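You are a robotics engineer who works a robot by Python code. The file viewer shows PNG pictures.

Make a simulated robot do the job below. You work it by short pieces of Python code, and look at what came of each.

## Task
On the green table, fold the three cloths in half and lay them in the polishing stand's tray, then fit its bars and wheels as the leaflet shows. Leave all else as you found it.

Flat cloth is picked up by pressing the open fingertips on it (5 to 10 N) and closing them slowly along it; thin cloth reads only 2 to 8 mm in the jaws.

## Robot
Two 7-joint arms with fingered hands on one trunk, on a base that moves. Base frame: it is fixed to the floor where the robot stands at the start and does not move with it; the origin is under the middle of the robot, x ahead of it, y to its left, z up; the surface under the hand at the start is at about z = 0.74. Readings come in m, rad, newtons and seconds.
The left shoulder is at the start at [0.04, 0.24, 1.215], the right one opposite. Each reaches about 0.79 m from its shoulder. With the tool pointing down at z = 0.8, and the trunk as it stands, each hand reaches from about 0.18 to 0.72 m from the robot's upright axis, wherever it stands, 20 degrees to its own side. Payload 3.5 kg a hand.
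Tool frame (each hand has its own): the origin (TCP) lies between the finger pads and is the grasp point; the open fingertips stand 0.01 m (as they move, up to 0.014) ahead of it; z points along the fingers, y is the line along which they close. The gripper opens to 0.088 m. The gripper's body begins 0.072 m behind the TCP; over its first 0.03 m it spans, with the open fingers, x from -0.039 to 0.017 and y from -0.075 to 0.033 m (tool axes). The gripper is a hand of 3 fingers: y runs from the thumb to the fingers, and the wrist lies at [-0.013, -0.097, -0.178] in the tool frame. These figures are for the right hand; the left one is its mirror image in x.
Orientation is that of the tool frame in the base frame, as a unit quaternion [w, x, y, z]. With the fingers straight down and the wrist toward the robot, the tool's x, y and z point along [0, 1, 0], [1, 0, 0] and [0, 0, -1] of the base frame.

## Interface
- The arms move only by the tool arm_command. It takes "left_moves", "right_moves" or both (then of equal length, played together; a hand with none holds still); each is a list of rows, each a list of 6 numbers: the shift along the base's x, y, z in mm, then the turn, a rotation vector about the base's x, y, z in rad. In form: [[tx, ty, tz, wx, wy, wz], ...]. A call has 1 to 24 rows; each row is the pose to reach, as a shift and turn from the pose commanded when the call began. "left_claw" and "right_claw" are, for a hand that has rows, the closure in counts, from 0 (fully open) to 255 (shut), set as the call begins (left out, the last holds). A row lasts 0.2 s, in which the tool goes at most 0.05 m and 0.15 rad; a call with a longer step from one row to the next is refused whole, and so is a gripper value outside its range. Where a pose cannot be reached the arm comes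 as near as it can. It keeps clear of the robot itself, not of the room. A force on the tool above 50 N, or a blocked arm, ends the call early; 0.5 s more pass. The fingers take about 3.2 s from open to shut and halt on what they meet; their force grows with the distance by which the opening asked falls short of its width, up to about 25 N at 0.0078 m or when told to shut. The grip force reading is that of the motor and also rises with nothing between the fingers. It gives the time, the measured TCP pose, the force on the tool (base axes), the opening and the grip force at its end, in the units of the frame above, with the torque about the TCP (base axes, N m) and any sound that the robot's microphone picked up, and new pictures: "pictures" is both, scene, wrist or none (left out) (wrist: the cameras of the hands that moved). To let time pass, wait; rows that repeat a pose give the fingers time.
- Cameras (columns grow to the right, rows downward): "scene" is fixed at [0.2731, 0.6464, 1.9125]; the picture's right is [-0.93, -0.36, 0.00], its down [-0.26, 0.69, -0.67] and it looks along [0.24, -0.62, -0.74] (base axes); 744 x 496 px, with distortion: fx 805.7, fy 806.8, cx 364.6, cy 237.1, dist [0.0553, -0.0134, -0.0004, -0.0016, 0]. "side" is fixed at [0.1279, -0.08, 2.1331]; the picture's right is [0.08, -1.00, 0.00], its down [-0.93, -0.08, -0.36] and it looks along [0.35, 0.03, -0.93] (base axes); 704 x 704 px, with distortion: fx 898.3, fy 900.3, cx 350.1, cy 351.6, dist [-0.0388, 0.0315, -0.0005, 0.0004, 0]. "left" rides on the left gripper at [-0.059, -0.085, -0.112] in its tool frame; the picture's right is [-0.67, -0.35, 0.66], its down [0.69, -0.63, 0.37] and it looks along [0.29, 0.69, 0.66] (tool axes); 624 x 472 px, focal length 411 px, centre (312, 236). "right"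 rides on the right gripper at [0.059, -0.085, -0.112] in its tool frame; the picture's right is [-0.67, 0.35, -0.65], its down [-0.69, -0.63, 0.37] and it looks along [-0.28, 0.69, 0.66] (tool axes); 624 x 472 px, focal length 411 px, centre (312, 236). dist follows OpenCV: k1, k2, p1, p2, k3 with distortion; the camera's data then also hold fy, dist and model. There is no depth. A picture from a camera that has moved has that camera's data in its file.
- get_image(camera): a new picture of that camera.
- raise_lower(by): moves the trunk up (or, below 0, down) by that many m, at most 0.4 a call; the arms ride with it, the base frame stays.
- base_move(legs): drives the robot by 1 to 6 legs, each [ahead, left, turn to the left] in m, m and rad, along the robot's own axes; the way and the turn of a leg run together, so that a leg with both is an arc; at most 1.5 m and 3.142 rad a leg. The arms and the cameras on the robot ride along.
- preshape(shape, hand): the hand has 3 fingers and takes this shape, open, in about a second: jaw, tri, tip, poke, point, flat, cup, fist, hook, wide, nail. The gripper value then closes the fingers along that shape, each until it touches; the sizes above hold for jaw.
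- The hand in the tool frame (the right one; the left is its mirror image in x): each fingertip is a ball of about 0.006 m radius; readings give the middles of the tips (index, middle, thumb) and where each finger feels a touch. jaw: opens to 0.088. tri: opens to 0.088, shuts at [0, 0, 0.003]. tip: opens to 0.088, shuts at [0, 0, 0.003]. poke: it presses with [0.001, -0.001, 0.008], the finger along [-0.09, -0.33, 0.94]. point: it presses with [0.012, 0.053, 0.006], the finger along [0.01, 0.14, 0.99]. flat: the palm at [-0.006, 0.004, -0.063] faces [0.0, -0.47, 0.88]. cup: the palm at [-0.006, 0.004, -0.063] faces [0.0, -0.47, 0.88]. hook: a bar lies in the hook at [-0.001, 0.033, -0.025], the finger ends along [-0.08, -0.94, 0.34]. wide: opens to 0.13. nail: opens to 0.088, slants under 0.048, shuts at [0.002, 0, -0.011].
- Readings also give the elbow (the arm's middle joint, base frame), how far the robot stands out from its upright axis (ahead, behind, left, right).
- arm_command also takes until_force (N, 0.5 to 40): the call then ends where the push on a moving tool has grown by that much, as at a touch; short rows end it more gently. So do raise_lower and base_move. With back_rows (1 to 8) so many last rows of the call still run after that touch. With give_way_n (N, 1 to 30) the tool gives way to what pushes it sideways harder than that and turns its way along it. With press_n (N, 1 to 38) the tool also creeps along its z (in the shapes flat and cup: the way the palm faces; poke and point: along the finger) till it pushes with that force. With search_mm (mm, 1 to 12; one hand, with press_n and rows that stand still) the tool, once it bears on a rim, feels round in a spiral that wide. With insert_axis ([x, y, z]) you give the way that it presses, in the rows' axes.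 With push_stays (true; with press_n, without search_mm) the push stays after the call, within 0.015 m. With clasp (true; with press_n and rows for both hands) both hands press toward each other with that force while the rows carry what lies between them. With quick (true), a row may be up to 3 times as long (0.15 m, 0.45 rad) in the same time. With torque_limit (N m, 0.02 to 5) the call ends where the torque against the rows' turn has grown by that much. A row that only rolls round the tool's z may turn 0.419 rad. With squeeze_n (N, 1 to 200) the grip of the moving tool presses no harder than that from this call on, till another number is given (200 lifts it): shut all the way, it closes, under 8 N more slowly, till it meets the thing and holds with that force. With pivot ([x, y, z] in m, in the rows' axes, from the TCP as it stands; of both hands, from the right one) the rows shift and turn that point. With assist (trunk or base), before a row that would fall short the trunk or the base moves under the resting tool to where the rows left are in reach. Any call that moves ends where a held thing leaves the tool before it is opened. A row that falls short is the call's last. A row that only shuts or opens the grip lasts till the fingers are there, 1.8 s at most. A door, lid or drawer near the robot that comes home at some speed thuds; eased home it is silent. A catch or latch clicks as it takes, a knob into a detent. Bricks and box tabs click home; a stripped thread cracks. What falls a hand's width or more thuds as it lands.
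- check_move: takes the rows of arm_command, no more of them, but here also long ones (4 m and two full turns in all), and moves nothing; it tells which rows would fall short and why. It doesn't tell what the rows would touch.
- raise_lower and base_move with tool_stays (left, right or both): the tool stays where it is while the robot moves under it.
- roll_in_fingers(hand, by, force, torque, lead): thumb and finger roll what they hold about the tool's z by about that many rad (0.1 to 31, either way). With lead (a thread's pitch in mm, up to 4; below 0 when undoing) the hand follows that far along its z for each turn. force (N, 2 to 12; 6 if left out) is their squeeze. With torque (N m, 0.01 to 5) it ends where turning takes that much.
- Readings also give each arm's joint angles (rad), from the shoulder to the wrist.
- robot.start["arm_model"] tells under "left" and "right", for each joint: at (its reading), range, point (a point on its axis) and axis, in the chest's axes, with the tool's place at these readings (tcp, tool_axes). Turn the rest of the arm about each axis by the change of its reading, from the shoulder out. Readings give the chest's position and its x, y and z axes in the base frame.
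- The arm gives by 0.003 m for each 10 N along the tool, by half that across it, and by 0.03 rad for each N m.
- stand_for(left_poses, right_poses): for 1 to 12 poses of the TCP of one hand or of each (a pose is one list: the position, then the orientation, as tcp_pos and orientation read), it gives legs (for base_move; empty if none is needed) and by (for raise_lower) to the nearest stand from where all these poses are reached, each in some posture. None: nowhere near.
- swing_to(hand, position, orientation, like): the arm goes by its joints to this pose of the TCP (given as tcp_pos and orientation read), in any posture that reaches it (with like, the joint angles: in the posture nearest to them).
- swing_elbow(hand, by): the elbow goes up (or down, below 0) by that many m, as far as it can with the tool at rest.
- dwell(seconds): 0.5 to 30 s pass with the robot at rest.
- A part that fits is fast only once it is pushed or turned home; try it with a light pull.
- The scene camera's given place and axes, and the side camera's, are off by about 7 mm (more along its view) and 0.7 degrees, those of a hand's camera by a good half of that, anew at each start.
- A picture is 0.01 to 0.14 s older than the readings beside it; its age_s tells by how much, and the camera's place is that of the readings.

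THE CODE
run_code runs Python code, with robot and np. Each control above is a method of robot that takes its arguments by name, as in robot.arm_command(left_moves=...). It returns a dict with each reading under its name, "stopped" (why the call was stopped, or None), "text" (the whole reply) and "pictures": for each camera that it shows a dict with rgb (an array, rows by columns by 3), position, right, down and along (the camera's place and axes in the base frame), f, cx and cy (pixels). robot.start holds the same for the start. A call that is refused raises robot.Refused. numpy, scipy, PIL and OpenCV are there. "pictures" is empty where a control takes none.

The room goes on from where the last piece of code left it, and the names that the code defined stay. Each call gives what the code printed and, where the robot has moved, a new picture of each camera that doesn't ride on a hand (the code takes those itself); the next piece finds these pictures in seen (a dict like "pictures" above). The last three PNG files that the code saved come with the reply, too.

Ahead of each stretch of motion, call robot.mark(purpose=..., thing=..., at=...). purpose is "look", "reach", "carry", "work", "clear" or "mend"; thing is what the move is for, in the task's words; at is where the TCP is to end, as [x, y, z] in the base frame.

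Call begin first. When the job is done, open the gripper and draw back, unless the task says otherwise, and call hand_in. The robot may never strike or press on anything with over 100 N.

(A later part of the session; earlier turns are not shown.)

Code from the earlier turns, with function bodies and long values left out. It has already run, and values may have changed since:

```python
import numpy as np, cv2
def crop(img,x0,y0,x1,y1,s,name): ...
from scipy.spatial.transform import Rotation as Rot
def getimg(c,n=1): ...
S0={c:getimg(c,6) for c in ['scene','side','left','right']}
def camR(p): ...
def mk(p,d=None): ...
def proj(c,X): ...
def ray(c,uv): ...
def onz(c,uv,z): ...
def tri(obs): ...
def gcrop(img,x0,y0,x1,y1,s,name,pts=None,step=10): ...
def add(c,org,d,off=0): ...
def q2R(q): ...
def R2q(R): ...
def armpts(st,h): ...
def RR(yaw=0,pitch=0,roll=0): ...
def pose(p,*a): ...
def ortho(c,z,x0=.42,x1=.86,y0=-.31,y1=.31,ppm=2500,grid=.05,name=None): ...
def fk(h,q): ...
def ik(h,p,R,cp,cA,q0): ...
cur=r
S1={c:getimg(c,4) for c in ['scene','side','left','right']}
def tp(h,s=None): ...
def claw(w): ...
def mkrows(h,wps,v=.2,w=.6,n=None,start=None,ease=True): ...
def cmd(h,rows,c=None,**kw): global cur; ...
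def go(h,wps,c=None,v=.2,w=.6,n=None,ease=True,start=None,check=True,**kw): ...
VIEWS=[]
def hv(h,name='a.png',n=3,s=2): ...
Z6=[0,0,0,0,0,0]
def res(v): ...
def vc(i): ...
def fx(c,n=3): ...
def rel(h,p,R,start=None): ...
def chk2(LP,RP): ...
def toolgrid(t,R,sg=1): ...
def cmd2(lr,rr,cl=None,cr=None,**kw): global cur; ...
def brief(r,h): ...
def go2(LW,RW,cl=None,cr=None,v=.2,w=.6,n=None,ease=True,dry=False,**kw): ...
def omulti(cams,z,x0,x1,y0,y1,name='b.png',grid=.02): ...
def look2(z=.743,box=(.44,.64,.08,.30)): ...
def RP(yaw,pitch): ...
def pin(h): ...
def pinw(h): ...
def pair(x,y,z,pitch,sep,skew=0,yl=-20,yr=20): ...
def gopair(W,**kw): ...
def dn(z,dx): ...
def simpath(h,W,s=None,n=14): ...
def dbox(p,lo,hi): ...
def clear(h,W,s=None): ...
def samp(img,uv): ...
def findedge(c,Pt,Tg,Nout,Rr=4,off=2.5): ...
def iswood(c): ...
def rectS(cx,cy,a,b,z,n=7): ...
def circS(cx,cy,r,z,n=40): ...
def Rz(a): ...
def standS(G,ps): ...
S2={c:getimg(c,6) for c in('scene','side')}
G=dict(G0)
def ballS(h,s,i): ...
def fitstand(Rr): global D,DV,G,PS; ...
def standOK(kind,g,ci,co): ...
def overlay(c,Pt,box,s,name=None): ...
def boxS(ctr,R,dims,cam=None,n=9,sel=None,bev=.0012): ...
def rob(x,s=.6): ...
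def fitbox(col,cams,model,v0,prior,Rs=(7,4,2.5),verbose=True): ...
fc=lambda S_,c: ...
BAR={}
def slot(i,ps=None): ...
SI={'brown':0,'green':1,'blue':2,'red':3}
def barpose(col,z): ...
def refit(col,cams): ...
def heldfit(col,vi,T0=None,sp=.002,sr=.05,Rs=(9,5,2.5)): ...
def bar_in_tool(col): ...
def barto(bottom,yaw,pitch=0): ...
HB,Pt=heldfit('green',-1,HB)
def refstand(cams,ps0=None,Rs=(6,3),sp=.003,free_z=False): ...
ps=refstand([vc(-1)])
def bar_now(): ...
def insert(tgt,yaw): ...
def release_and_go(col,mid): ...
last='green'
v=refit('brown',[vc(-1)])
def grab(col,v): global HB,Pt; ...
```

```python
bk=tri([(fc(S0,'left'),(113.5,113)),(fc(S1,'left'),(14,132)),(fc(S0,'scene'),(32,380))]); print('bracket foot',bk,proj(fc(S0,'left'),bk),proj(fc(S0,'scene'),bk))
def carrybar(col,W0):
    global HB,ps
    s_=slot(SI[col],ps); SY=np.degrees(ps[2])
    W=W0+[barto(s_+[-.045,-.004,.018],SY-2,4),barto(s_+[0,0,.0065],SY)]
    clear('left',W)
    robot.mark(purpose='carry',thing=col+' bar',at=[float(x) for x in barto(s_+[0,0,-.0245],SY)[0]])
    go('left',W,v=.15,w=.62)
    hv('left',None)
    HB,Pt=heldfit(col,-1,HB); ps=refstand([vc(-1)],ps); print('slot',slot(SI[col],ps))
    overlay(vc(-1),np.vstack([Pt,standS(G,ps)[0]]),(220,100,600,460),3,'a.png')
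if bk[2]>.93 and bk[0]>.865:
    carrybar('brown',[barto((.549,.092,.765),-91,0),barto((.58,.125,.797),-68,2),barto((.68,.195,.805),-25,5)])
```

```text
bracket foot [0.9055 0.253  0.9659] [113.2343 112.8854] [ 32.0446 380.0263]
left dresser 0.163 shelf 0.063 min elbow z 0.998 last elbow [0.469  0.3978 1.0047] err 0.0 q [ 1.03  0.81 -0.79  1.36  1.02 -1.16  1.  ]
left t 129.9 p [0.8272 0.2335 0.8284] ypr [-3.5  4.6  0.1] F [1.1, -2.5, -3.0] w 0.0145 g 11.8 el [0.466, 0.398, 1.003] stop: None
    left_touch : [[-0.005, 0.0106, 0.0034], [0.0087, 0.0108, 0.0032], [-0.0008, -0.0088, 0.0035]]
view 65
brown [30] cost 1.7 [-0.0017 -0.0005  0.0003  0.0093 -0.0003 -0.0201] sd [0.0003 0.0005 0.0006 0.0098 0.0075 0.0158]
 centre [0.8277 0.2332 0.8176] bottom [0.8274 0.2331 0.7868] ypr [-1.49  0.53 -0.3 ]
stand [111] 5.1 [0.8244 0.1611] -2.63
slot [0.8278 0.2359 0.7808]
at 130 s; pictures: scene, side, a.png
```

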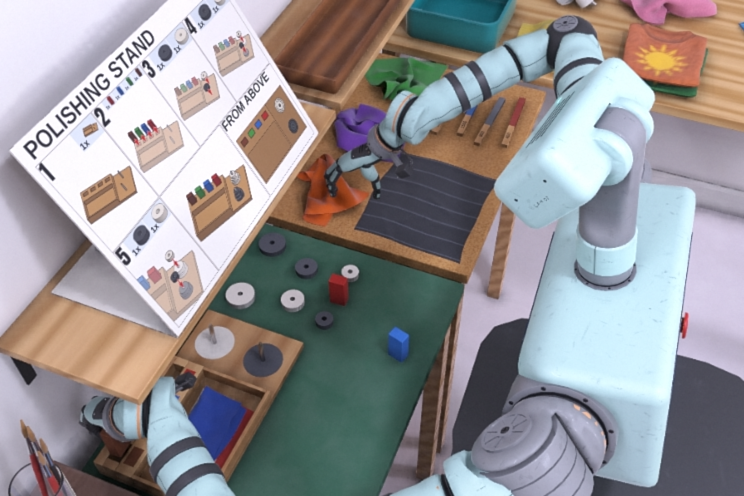

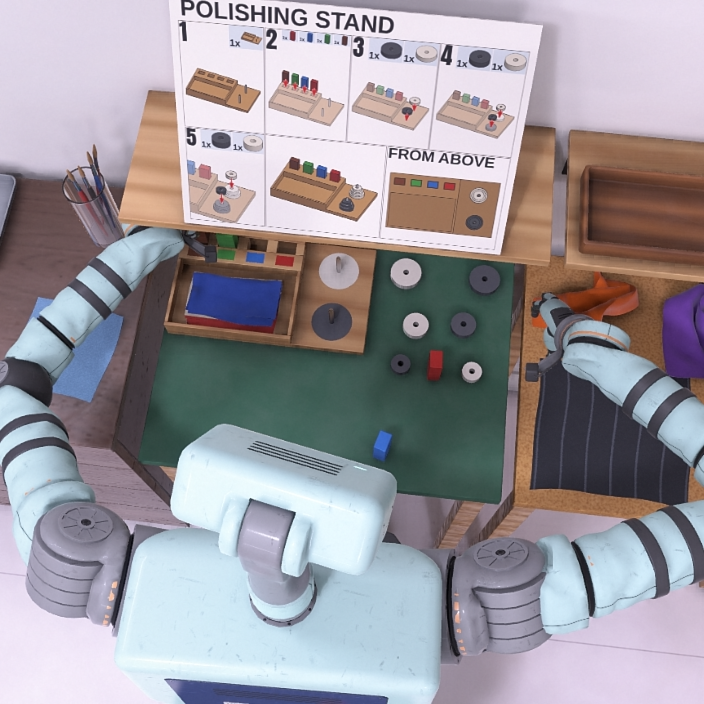

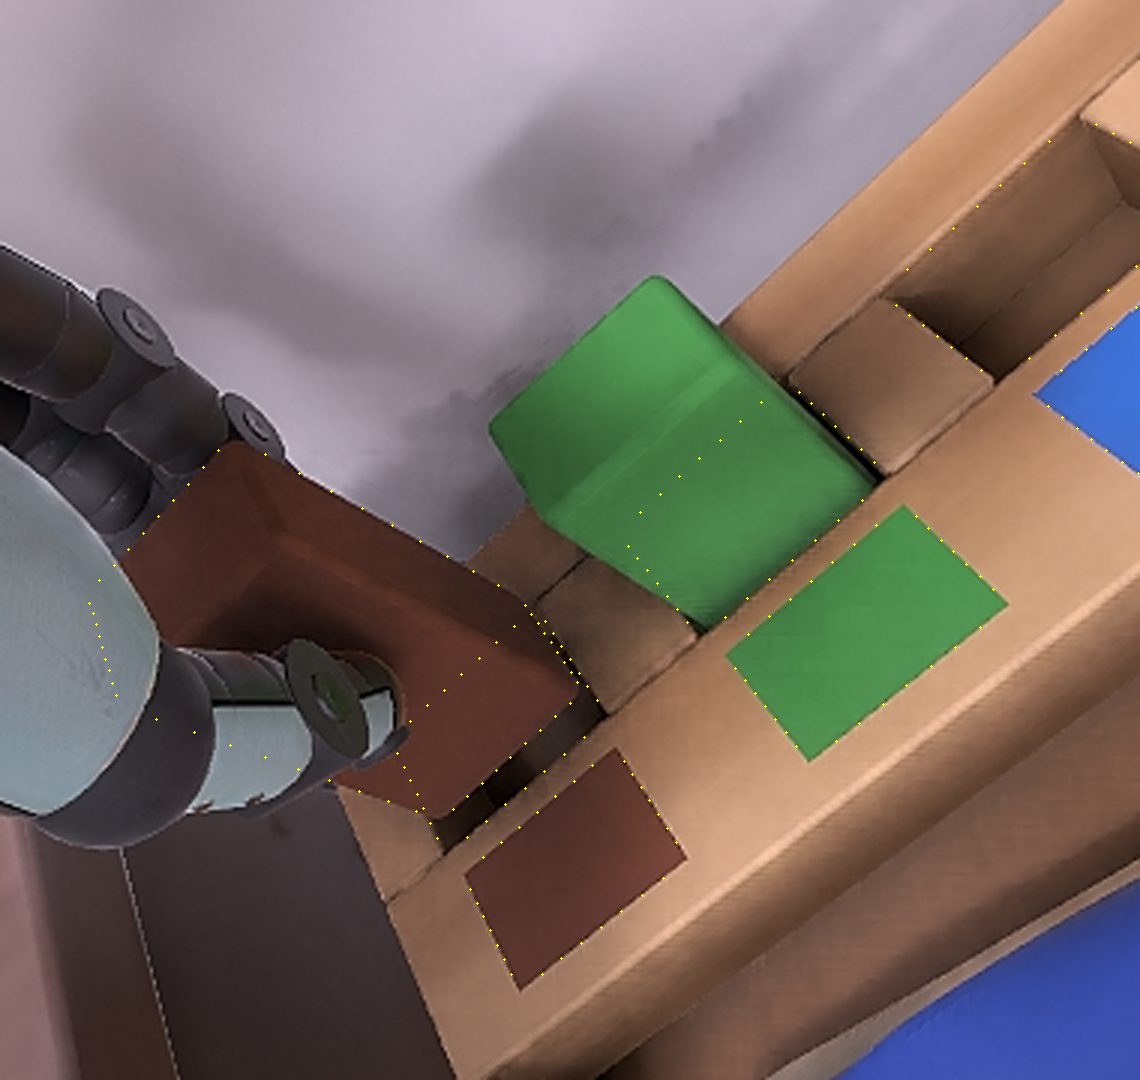

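```python
def nudge(col,z=.7835):
    global HB,ps
    s_=slot(SI[col],ps); a=np.array(rel('left',*barto([s_[0],s_[1],z],np.degrees(ps[2]))))
    cmd('left',[a*.6,a]); hv('left',None)
    HB,Pt=heldfit(col,-1,HB,Rs=(4,2.5)); ps=refstand([vc(-1)],ps); e=bar_now()[0]-slot(SI[col],ps); print('err',e*1000)
    overlay(vc(-1),np.vstack([Pt,standS(G,ps)[0]]),(280,220,480,400),6,'a.png'); return e
e=nudge('brown')
```

```text
left t 130.5 p [0.827  0.2366 0.8252] ypr [-4.6  4.9  0.4] F [0.2, -1.3, -1.7] w 0.0154 g 12.0 el [0.464, 0.3999, 1.002] stop: None
    left_touch : [[-0.0058, 0.0112, 0.0029], [0.0092, 0.0105, 0.0027], [0.0, -0.0093, 0.0031]]
view 66
brown [31] cost 1.2 [ 0.0004 -0.     -0.0002 -0.0007 -0.0126 -0.006 ] sd [0.0003 0.0005 0.0006 0.0099 0.0083 0.016 ]
 centre [0.8276 0.2368 0.8146] bottom [0.8274 0.2364 0.7838] ypr [-2.25  0.19 -0.68]
stand [105] 4.3 [0.8245 0.1611] -2.67
err [-0.5763  0.5     2.9635]
at 131 s; pictures: scene, side, a.png
```

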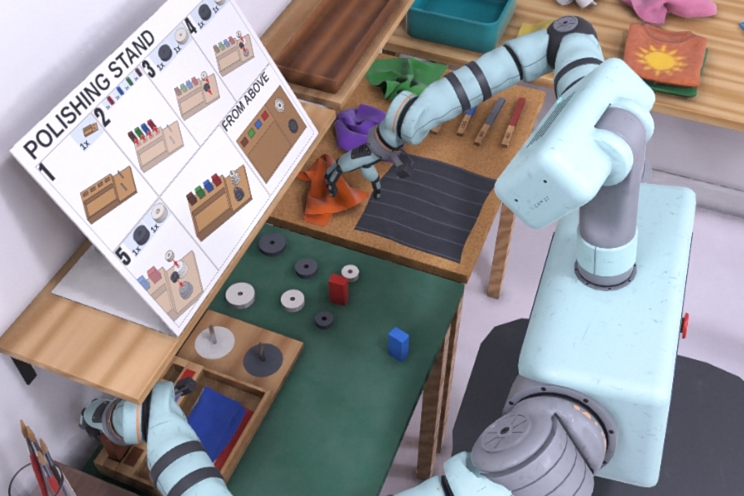

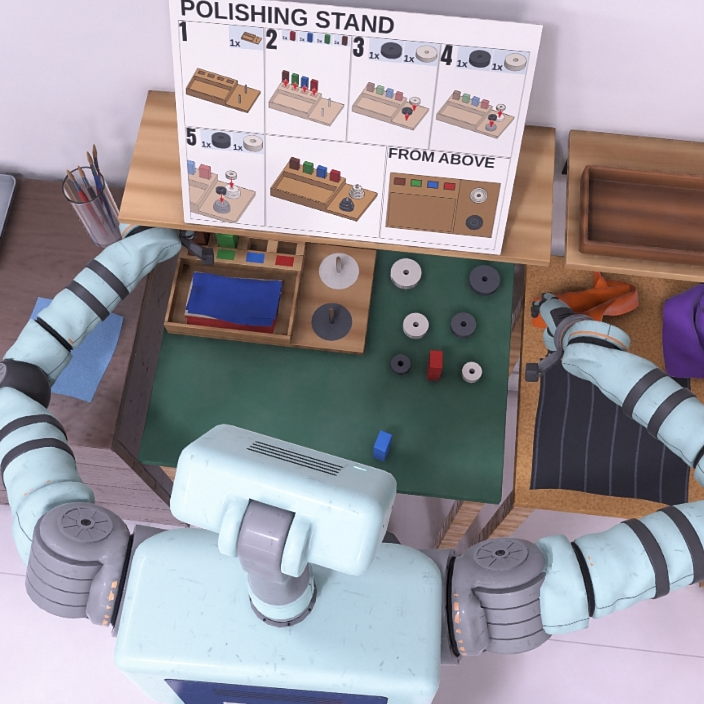

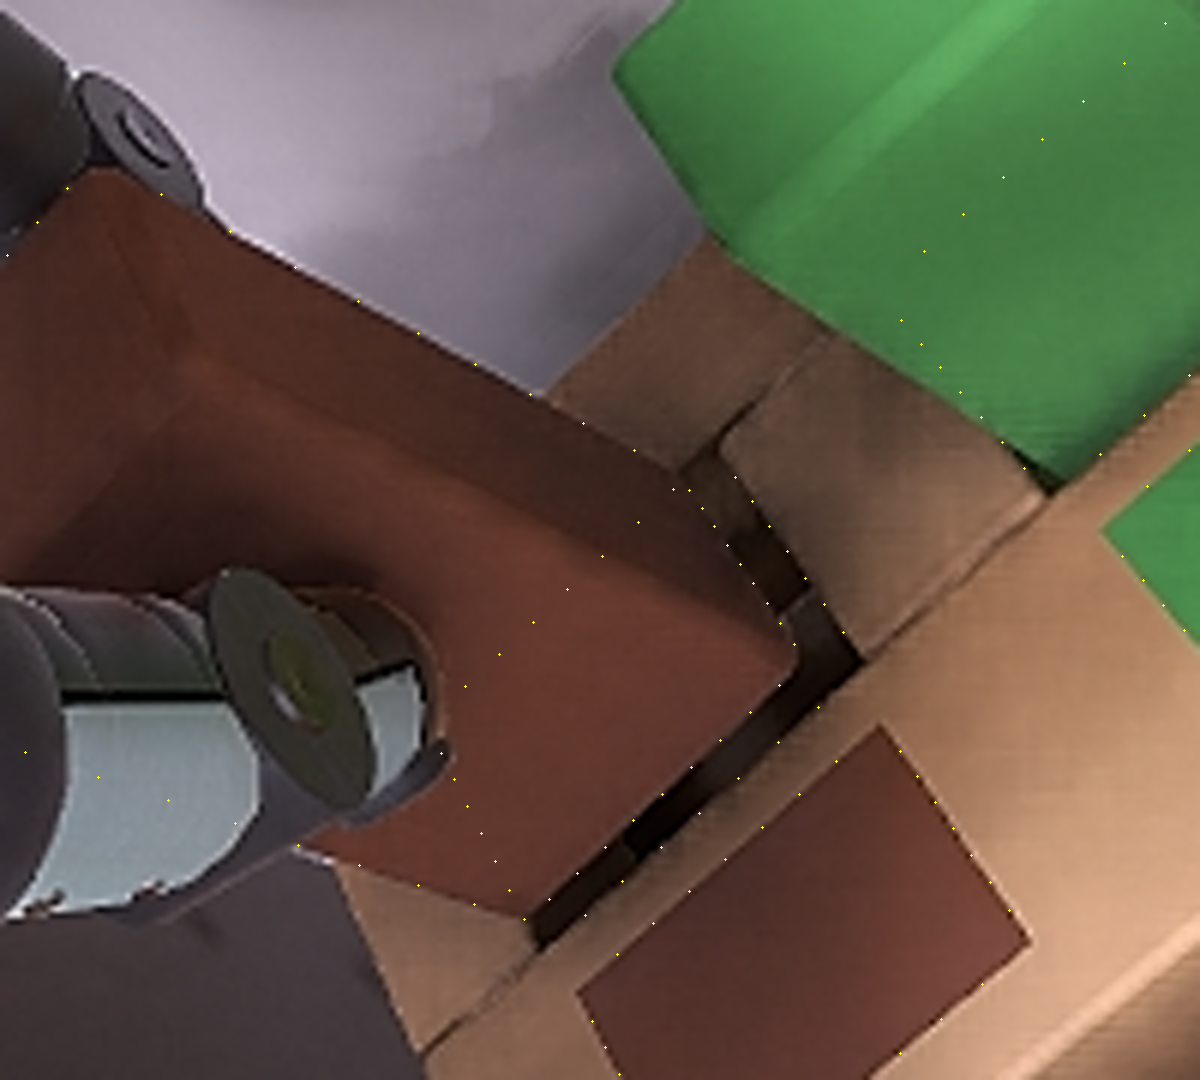

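```python
robot.mark(purpose='work',thing='brown bar',at=[.8275,.236,.798])
r=insert(slot(0,ps),np.degrees(ps[2]))
p=hv('left',s=1)
```

```text
left t 132.2 p [0.8278 0.2357 0.7977] ypr [-5.1  5.2  1.1] F [1.7, -1.6, 1.6] w 0.0154 g 12.1 el [0.462, 0.3931, 0.99] stop: None
    left_touch : [[-0.0053, 0.0102, 0.0029], [0.0091, 0.0097, 0.0036], [0.0013, -0.01, 0.0031]]
bottom [0.8285 0.236  0.7563]
view 67
at 132 s; pictures: scene, side, a.png
```

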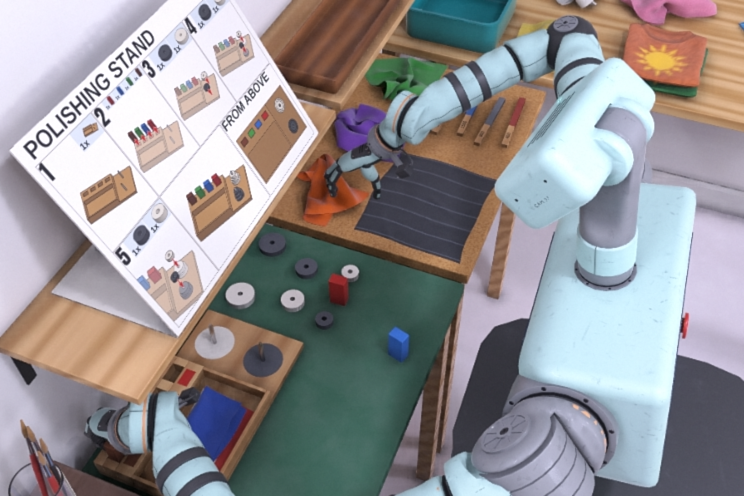

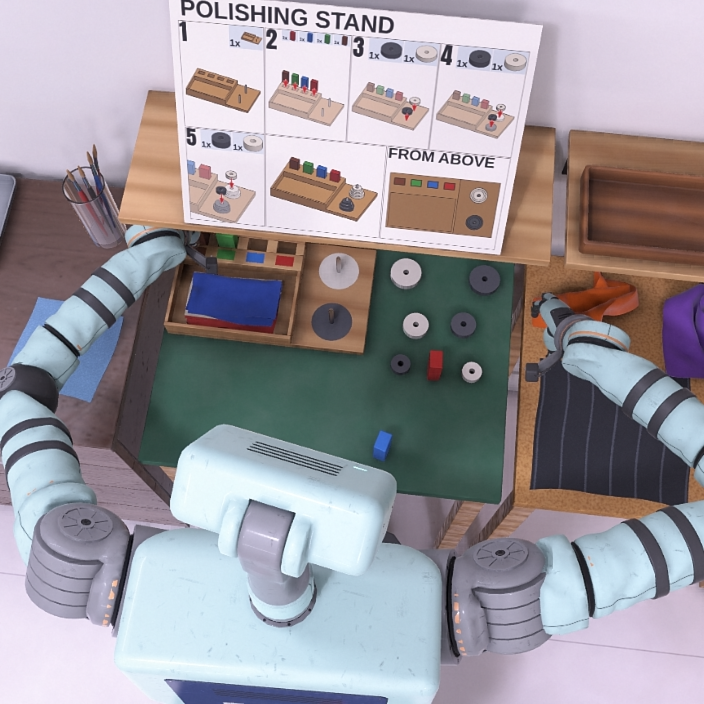

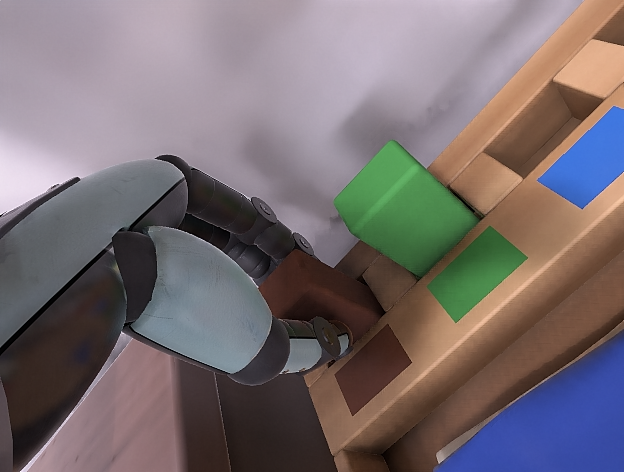

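```python
last='brown'
def release_and_go(col,mid):
    t,R=tp('left')
    robot.mark(purpose='clear',thing=last+' bar',at=[float(t[0]),float(t[1]),.83])
    cmd('left',[Z6],c=claw(.037))
    p_,R_=barpose(col,.820)
    W=[(t+[-.0015,0,.016],RR(-3,8)),(t+[-.003,0,.033],RR(-3,13)),(t+[-.06,-.002,.040],RR(-10,15))]+mid+[(p_+[0,0,.012],R_),(p_,R_)]
    clear('left',W)
    robot.mark(purpose='reach',thing=col+' bar',at=[float(x) for x in barpose(col,.78)[0]])
    return go('left',W,v=.2,w=.68)
r=release_and_go('blue',[((.62,.08,.846),RR(-58,10))])
p=hv('left',s=1); v=refit('blue',[vc(-1)])
```

```text
left t 133.6 p [0.8275 0.236  0.7962] ypr [-5.1  5.1  1.1] F [0.7, -2.4, -2.0] w 0.036 g 0.1 el [0.462, 0.3931, 0.99] stop: None
    left_mean force : [1.18, -2.03, -0.56]
left dresser 0.154 shelf 0.08 min elbow z 0.986 last elbow [0.5116 0.2959 0.9989] err 0.0001 q [ 1.22  0.5  -1.27  1.86  1.67 -1.02 -0.13]
left t 138.4 p [ 0.4929 -0.0966  0.822 ] ypr [-106.9    6.4   -0.1] F [0.3, 1.0, -1.3] w 0.036 g 0.0 el [0.51, 0.298, 1.0] stop: None
view 68
blue [46] cost 0.5 [ 0.4946 -0.0962 -1.8774  0.0196  0.0295  0.741   0.8026] sd [0.0001 0.0002 0.0119 0.0002 0.0001 0.0004 0.0003]
-107.56425383796366
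at 138 s; pictures: scene, side, a.png
```

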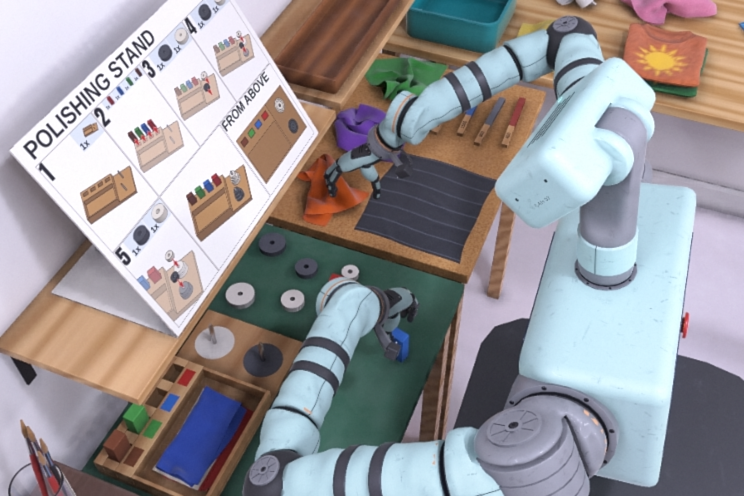

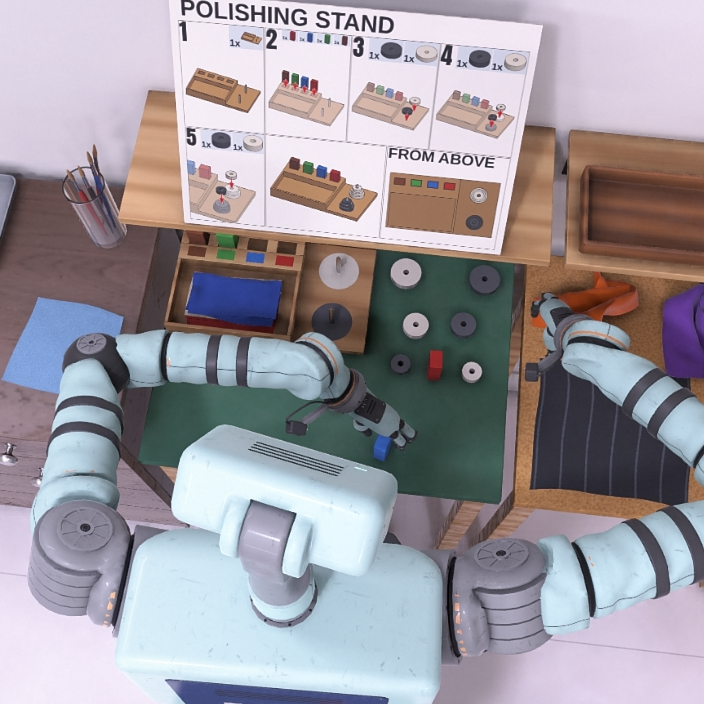

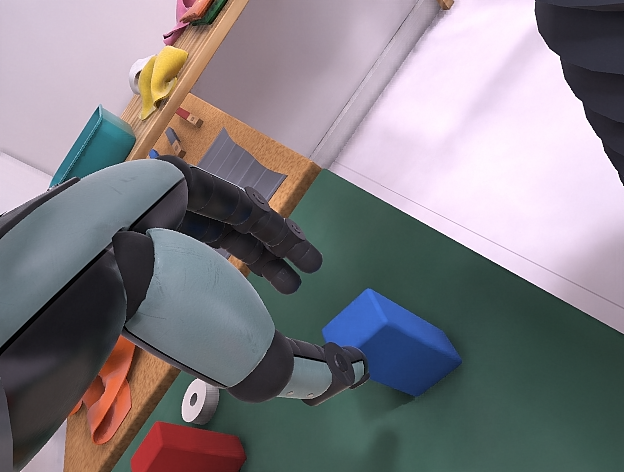

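```python
grab('blue',v)
if 0.012<cur['left_width']<0.02:
    carrybar('blue',[barto((.496,-.094,.765),-105,0),barto((.55,-.01,.797),-72,2),barto((.675,.105,.805),-25,5)])
```

```text
left t 139.6 p [ 0.4935 -0.0963  0.7824] ypr [-107.4    6.1    0.2] F [-0.5, 0.0, -0.8] w 0.036 g 0.1 el [0.499, 0.295, 0.978] stop: None
left t 141.3 p [ 0.4936 -0.0964  0.7827] ypr [-107.4    6.1    0.4] F [-0.9, -0.2, -0.7] w 0.0145 g 12.3 el [0.499, 0.295, 0.978] stop: None
    left_mean force : [-0.67, -0.03, -0.66]
    left_touch : [[-0.0048, 0.0099, 0.0029], [0.0099, 0.0102, 0.0024], [0.0002, -0.0109, 0.0034]]
[[-0.0049, 0.013, 0.0023], [0.0104, 0.014, 0.0034], [0.0, -0.0145, 0.0019]]
view 69
blue [29] cost 0.4 [-0.0001  0.0001 -0.0004 -0.0043  0.0087  0.0105] sd [0.0003 0.0005 0.0006 0.0124 0.0069 0.0184]
 centre [ 0.4942 -0.0964  0.7722] bottom [ 0.4944 -0.0966  0.7414] ypr [-107.89   -0.24    0.56]
left dresser 0.157 shelf 0.066 min elbow z 0.982 last elbow [0.4947 0.3441 0.9971] err 0.0 q [ 1.12  0.63 -0.88  1.37  0.89 -1.29  1.27]
left t 146.1 p [0.8237 0.1354 0.8284] ypr [-2.2  5.5 -0.2] F [0.4, -0.6, -2.8] w 0.0148 g 11.7 el [0.492, 0.345, 0.995] stop: None
    left_touch : [[-0.0057, 0.0104, 0.0026], [0.0098, 0.0098, 0.003], [-0.0004, -0.0095, 0.0028]]
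view 70
blue [38] cost 1.1 [-0.0016 -0.0001  0.0004 -0.0105 -0.0068 -0.0227] sd [0.0003 0.0005 0.0006 0.0095 0.0065 0.0132]
 centre [0.8233 0.1342 0.8175] bottom [0.8234 0.1339 0.7867] ypr [-1.45 -0.26 -0.53]
stand [121] 6.4 [0.8245 0.1607] -2.64
slot [0.8233 0.1357 0.7808]
at 146 s; pictures: scene, side, a.png
```

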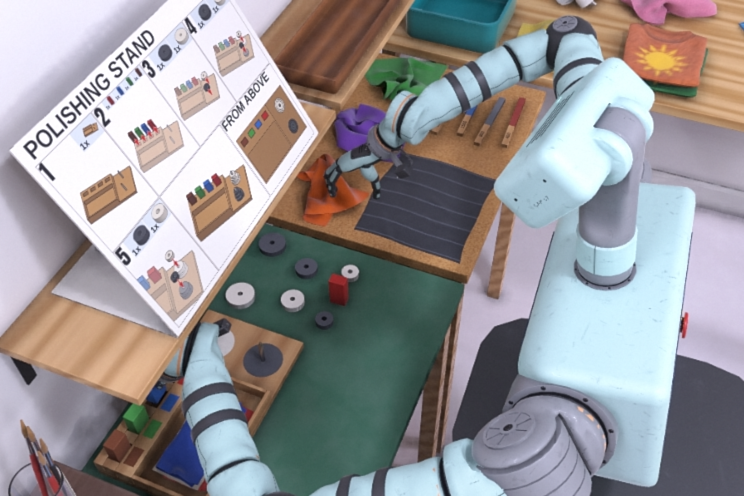

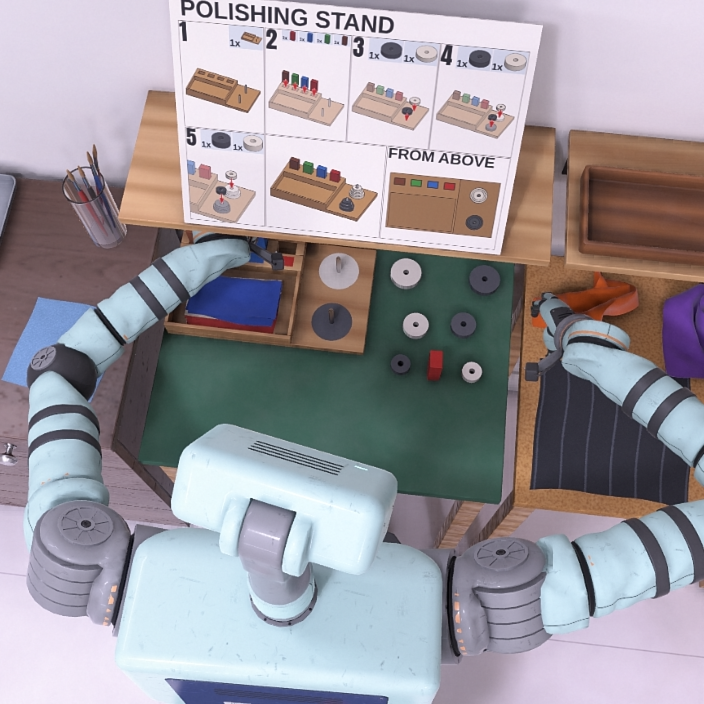

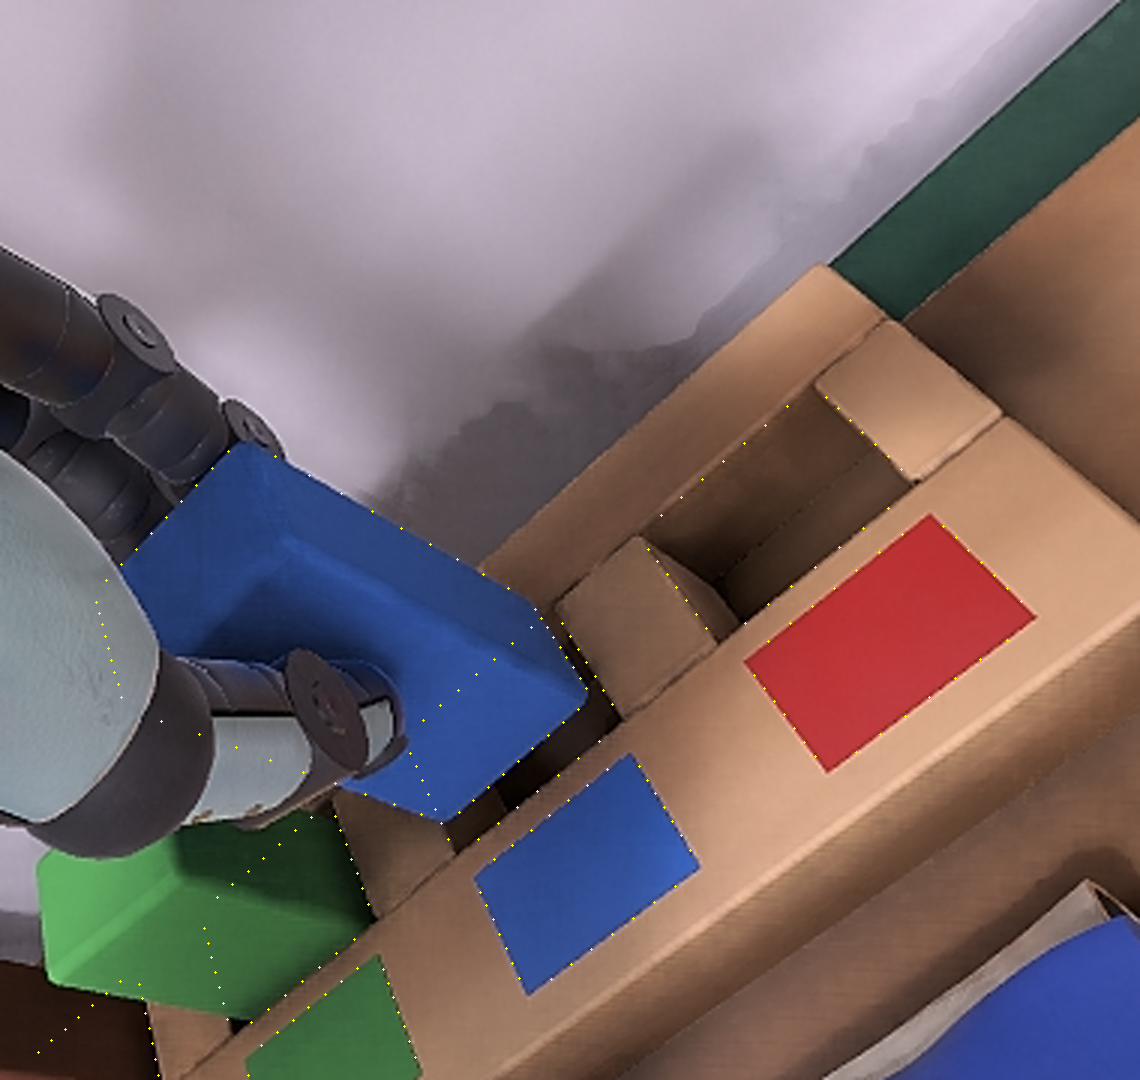

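```python
robot.mark(purpose='work',thing='blue bar',at=[.8237,.137,.798])
r=insert(slot(2,ps),np.degrees(ps[2]))
p=hv('left',s=1)
```

```text
left t 148.3 p [0.8239 0.1373 0.7984] ypr [-3.6  5.3  0.2] F [0.6, -0.3, -0.2] w 0.0148 g 11.9 el [0.489, 0.342, 0.987] stop: stopped in row 7 (left hand): the force on the tool changed by as much as was asked; the commanded pose now lies on the row's line, as far along as the tool got
    left_touch : [[-0.005, 0.0102, 0.0033], [0.0098, 0.0103, 0.0031], [0.0001, -0.0097, 0.0032]]
bottom [0.8235 0.1361 0.7567]
view 71
at 148 s; pictures: scene, side, a.png
```

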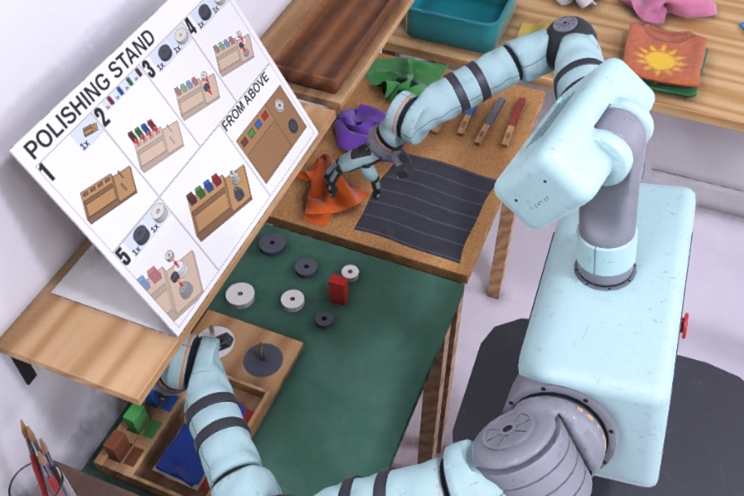

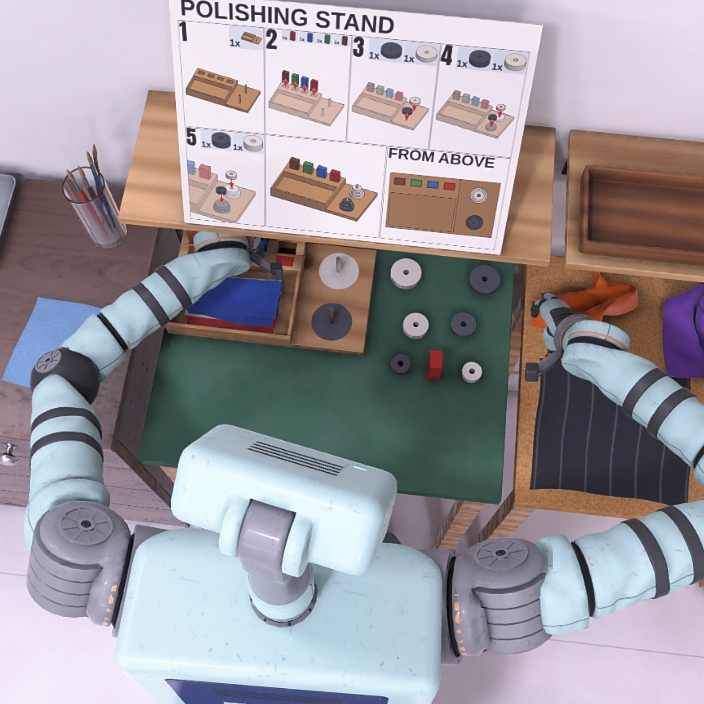

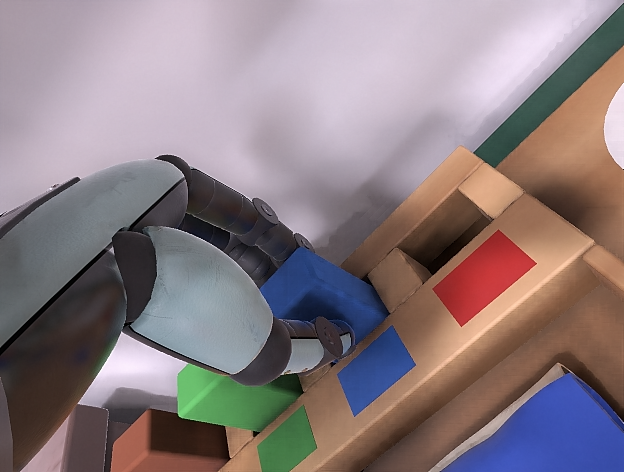

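```python
last='blue'
r=release_and_go('red',[((.665,.04,.842),RR(-42,12)),((.622,-.10,.838),RR(-78,8))])
p=hv('left',s=1); v=refit('red',[vc(-1)])
```

```text
left t 149.7 p [0.8238 0.1371 0.7976] ypr [-3.6  5.3  0.2] F [1.3, -0.8, -0.8] w 0.0348 g 0.1 el [0.489, 0.342, 0.986] stop: None
    left_mean force : [1.29, -0.4, 0.06]
left dresser 0.154 shelf 0.074 min elbow z 0.979 last elbow [0.5281 0.2039 1.0258] err 0.0001 q [ 1.4   0.24 -1.25  1.23  1.76 -0.9  -0.21]
left t 153.5 p [ 0.6311 -0.1724  0.8229] ypr [-89.3   6.   -0.2] F [-0.1, -1.3, -0.3] w 0.0351 g 0.2 el [0.524, 0.206, 1.019] stop: None
view 72
red [45] cost 0.5 [ 0.6333 -0.172  -1.5614  0.0196  0.0296  0.741   0.8026] sd [0.0001 0.0002 0.0121 0.0002 0.0001 0.0004 0.0003]
-89.46089416145949
at 154 s; pictures: scene, side, a.png
```

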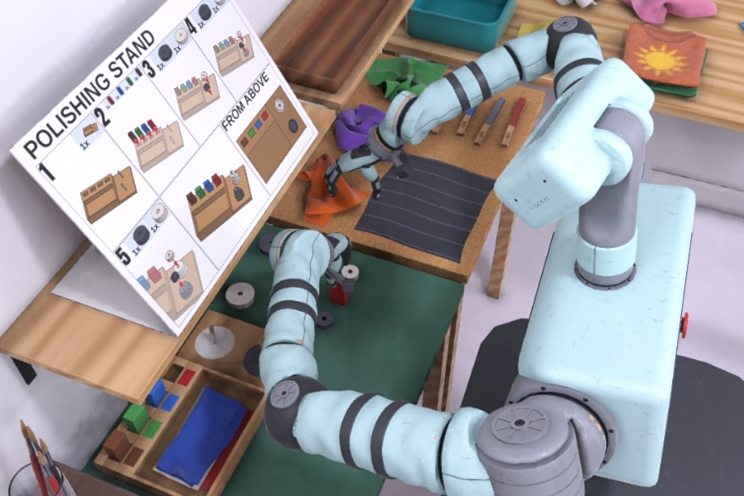

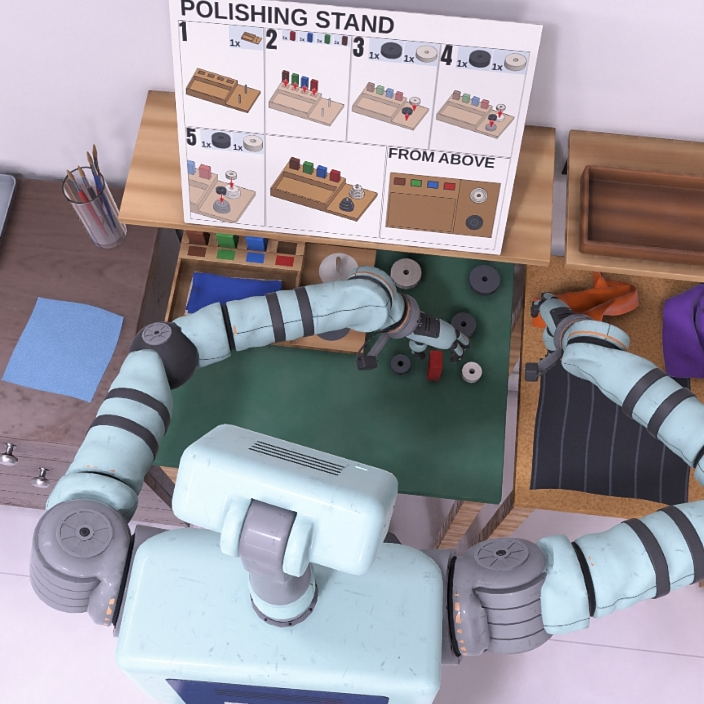

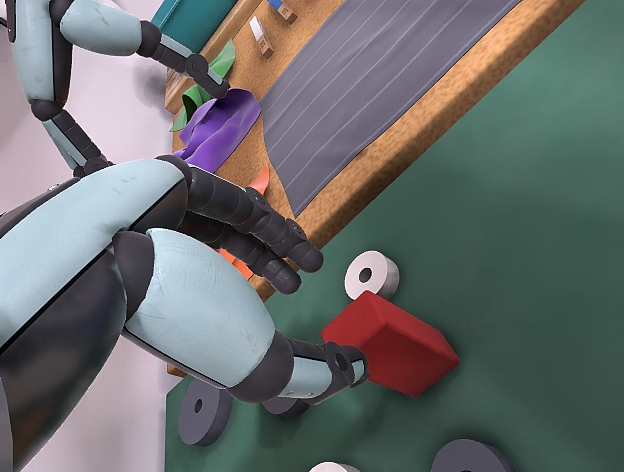

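```python
grab('red',v)
if 0.012<cur['left_width']<0.02:
    carrybar('red',[barto((.632,-.171,.766),-88,0),barto((.615,-.08,.79),-66,2),barto((.64,.03,.801),-36,4),barto((.715,.075,.804),-12,5)])
```

```text
left t 154.8 p [ 0.6319 -0.171   0.7822] ypr [-89.2   6.1  -0.2] F [0.6, 0.5, -2.0] w 0.0351 g 0.0 el [0.513, 0.2, 0.996] stop: None
left t 156.3 p [ 0.6319 -0.1714  0.7821] ypr [-89.2   6.   -0.2] F [0.5, 0.4, -1.9] w 0.0151 g 12.0 el [0.513, 0.199, 0.996] stop: None
    left_mean force : [0.58, 0.54, -1.64]
    left_touch : [[-0.0049, 0.0087, 0.0025], [0.008, 0.0086, 0.003], [-0.0002, -0.0113, 0.0031]]
[[-0.0056, 0.0118, 0.0027], [0.0083, 0.0126, 0.0031], [-0.0004, -0.0145, 0.0022]]
view 73
red [35] cost 0.8 [ 0.0008 -0.0015 -0.0002 -0.0171  0.0041  0.0067] sd [0.0003 0.0005 0.0006 0.0096 0.0065 0.0143]
 centre [ 0.6335 -0.1707  0.7718] bottom [ 0.6336 -0.1712  0.741 ] ypr [-89.76  -0.98   0.28]
left dresser 0.179 shelf 0.062 min elbow z 1.004 last elbow [0.5167 0.3133 1.0196] err 0.0001 q [ 1.25  0.57 -1.06  1.3   0.94 -1.29  1.41]
left t 160.8 p [0.822  0.0841 0.8293] ypr [-2.2  5.1 -0.1] F [1.3, 1.0, -3.1] w 0.0139 g 12.2 el [0.512, 0.314, 1.014] stop: None
    left_touch : [[-0.0059, 0.009, 0.0034], [0.0089, 0.0089, 0.0035], [-0.0007, -0.0109, 0.0035]]
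view 74
red [37] cost 1.4 [-0.0019 -0.0004  0.0003 -0.0108 -0.0154 -0.0041] sd [0.0003 0.0005 0.0006 0.0093 0.0068 0.0134]
 centre [0.8207 0.0839 0.8187] bottom [0.8211 0.0835 0.7879] ypr [-2.59 -0.76 -0.61]
stand [81] 3.2 [0.8243 0.1607] -2.57
slot [0.8209 0.0859 0.7808]
at 161 s; pictures: scene, side, a.png
```

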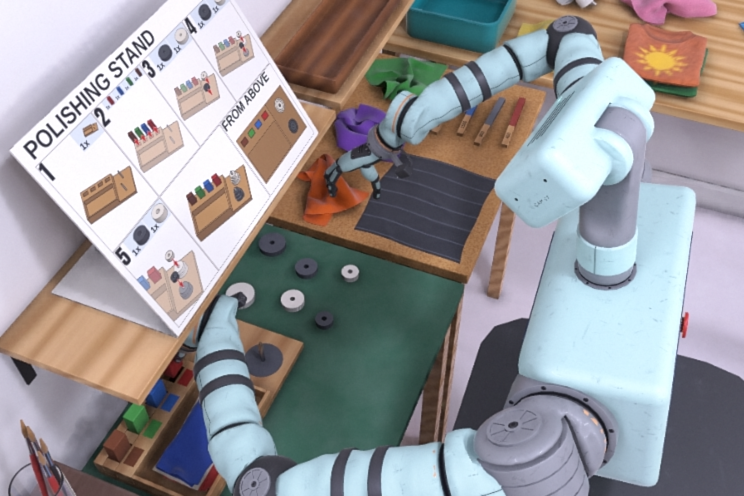

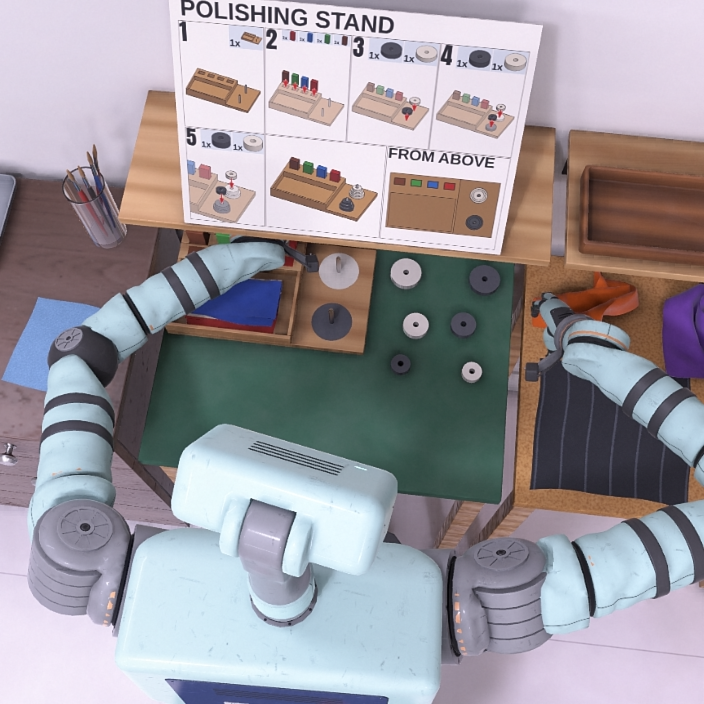

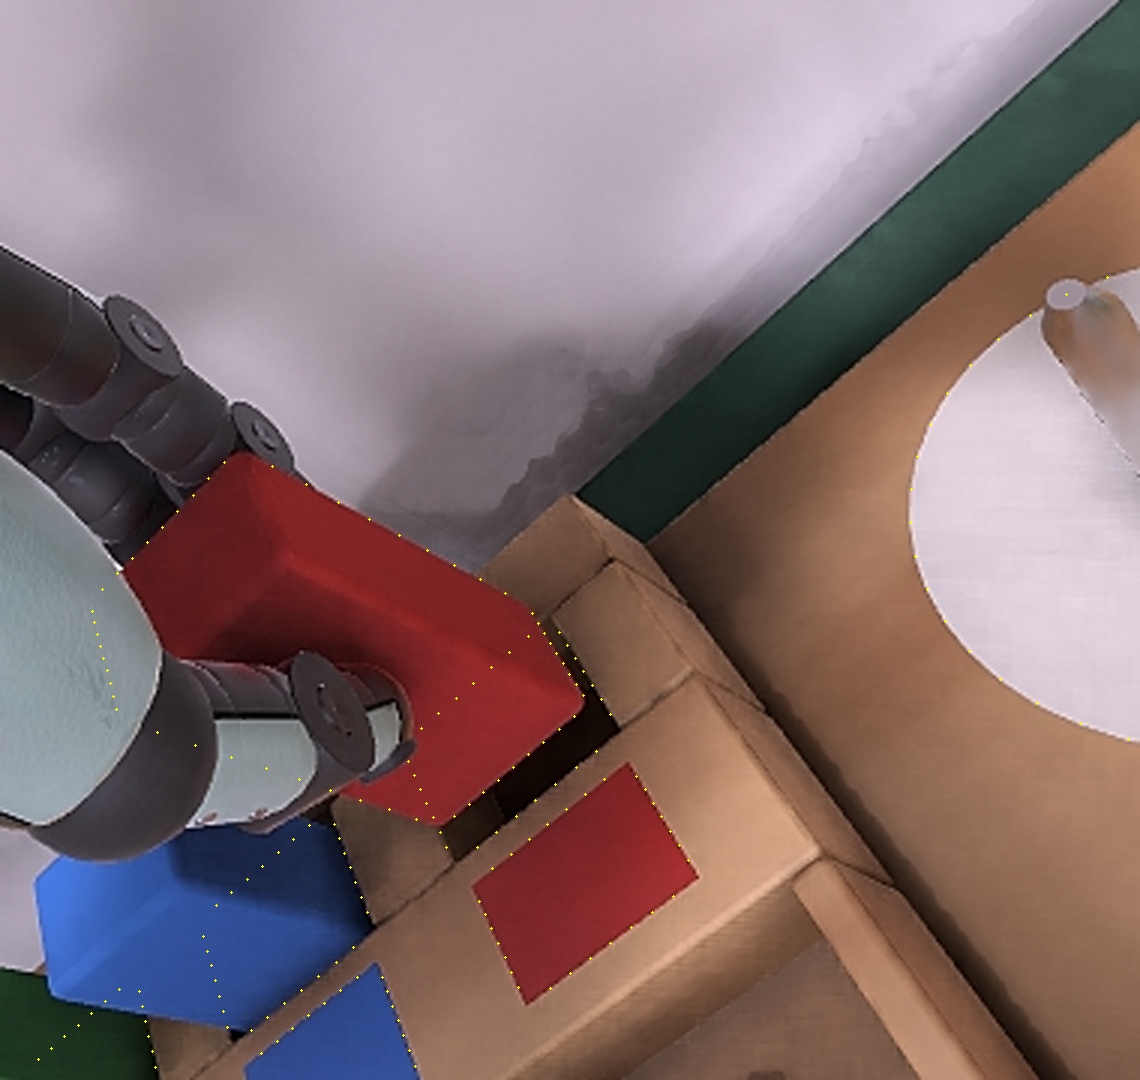

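```python
robot.mark(purpose='work',thing='red bar',at=[.822,.0865,.798])
r=insert(slot(3,ps),np.degrees(ps[2]))
p=hv('left')
pr=hv('right','b.png')
for i in(63,64,65,69,70,73,74):
    h,pic,s=VIEWS[i]; t,R=tp(h,s); print(i,R.T@(np.array(pic['position'])-t),Rot.from_matrix(R.T@camR(pic).T).as_rotvec())
```

```text
left t 163.0 p [0.8221 0.0852 0.7979] ypr [-2.4  4.3  0.5] F [0.3, 2.0, -0.3] w 0.0139 g 12.1 el [0.509, 0.305, 1.002] stop: stopped in row 7 (left hand): the force on the tool changed by as much as was asked; the commanded pose now lies on the row's line, as far along as the tool got
    left_touch : [[-0.006, 0.0094, 0.0028], [0.0097, 0.0086, 0.003], [-0.0012, -0.0114, 0.0034]]
bottom [0.8206 0.0851 0.7565]
view 75
view 76
63 [-0.0586 -0.084  -0.1137] [-0.7262 -0.8188 -2.2802]
64 [-0.0585 -0.0841 -0.1136] [-0.7244 -0.8191 -2.2799]
65 [-0.0601 -0.0846 -0.1137] [-0.7249 -0.8189 -2.2812]
69 [-0.0582 -0.0841 -0.1138] [-0.7236 -0.8184 -2.2807]
70 [-0.0601 -0.0845 -0.1137] [-0.7246 -0.8193 -2.2808]
73 [-0.0589 -0.0841 -0.1134] [-0.7276 -0.8191 -2.2797]
74 [-0.0599 -0.0847 -0.1138] [-0.7233 -0.8196 -2.2804]
at 163 s; pictures: scene, side, a.png, b.png
```

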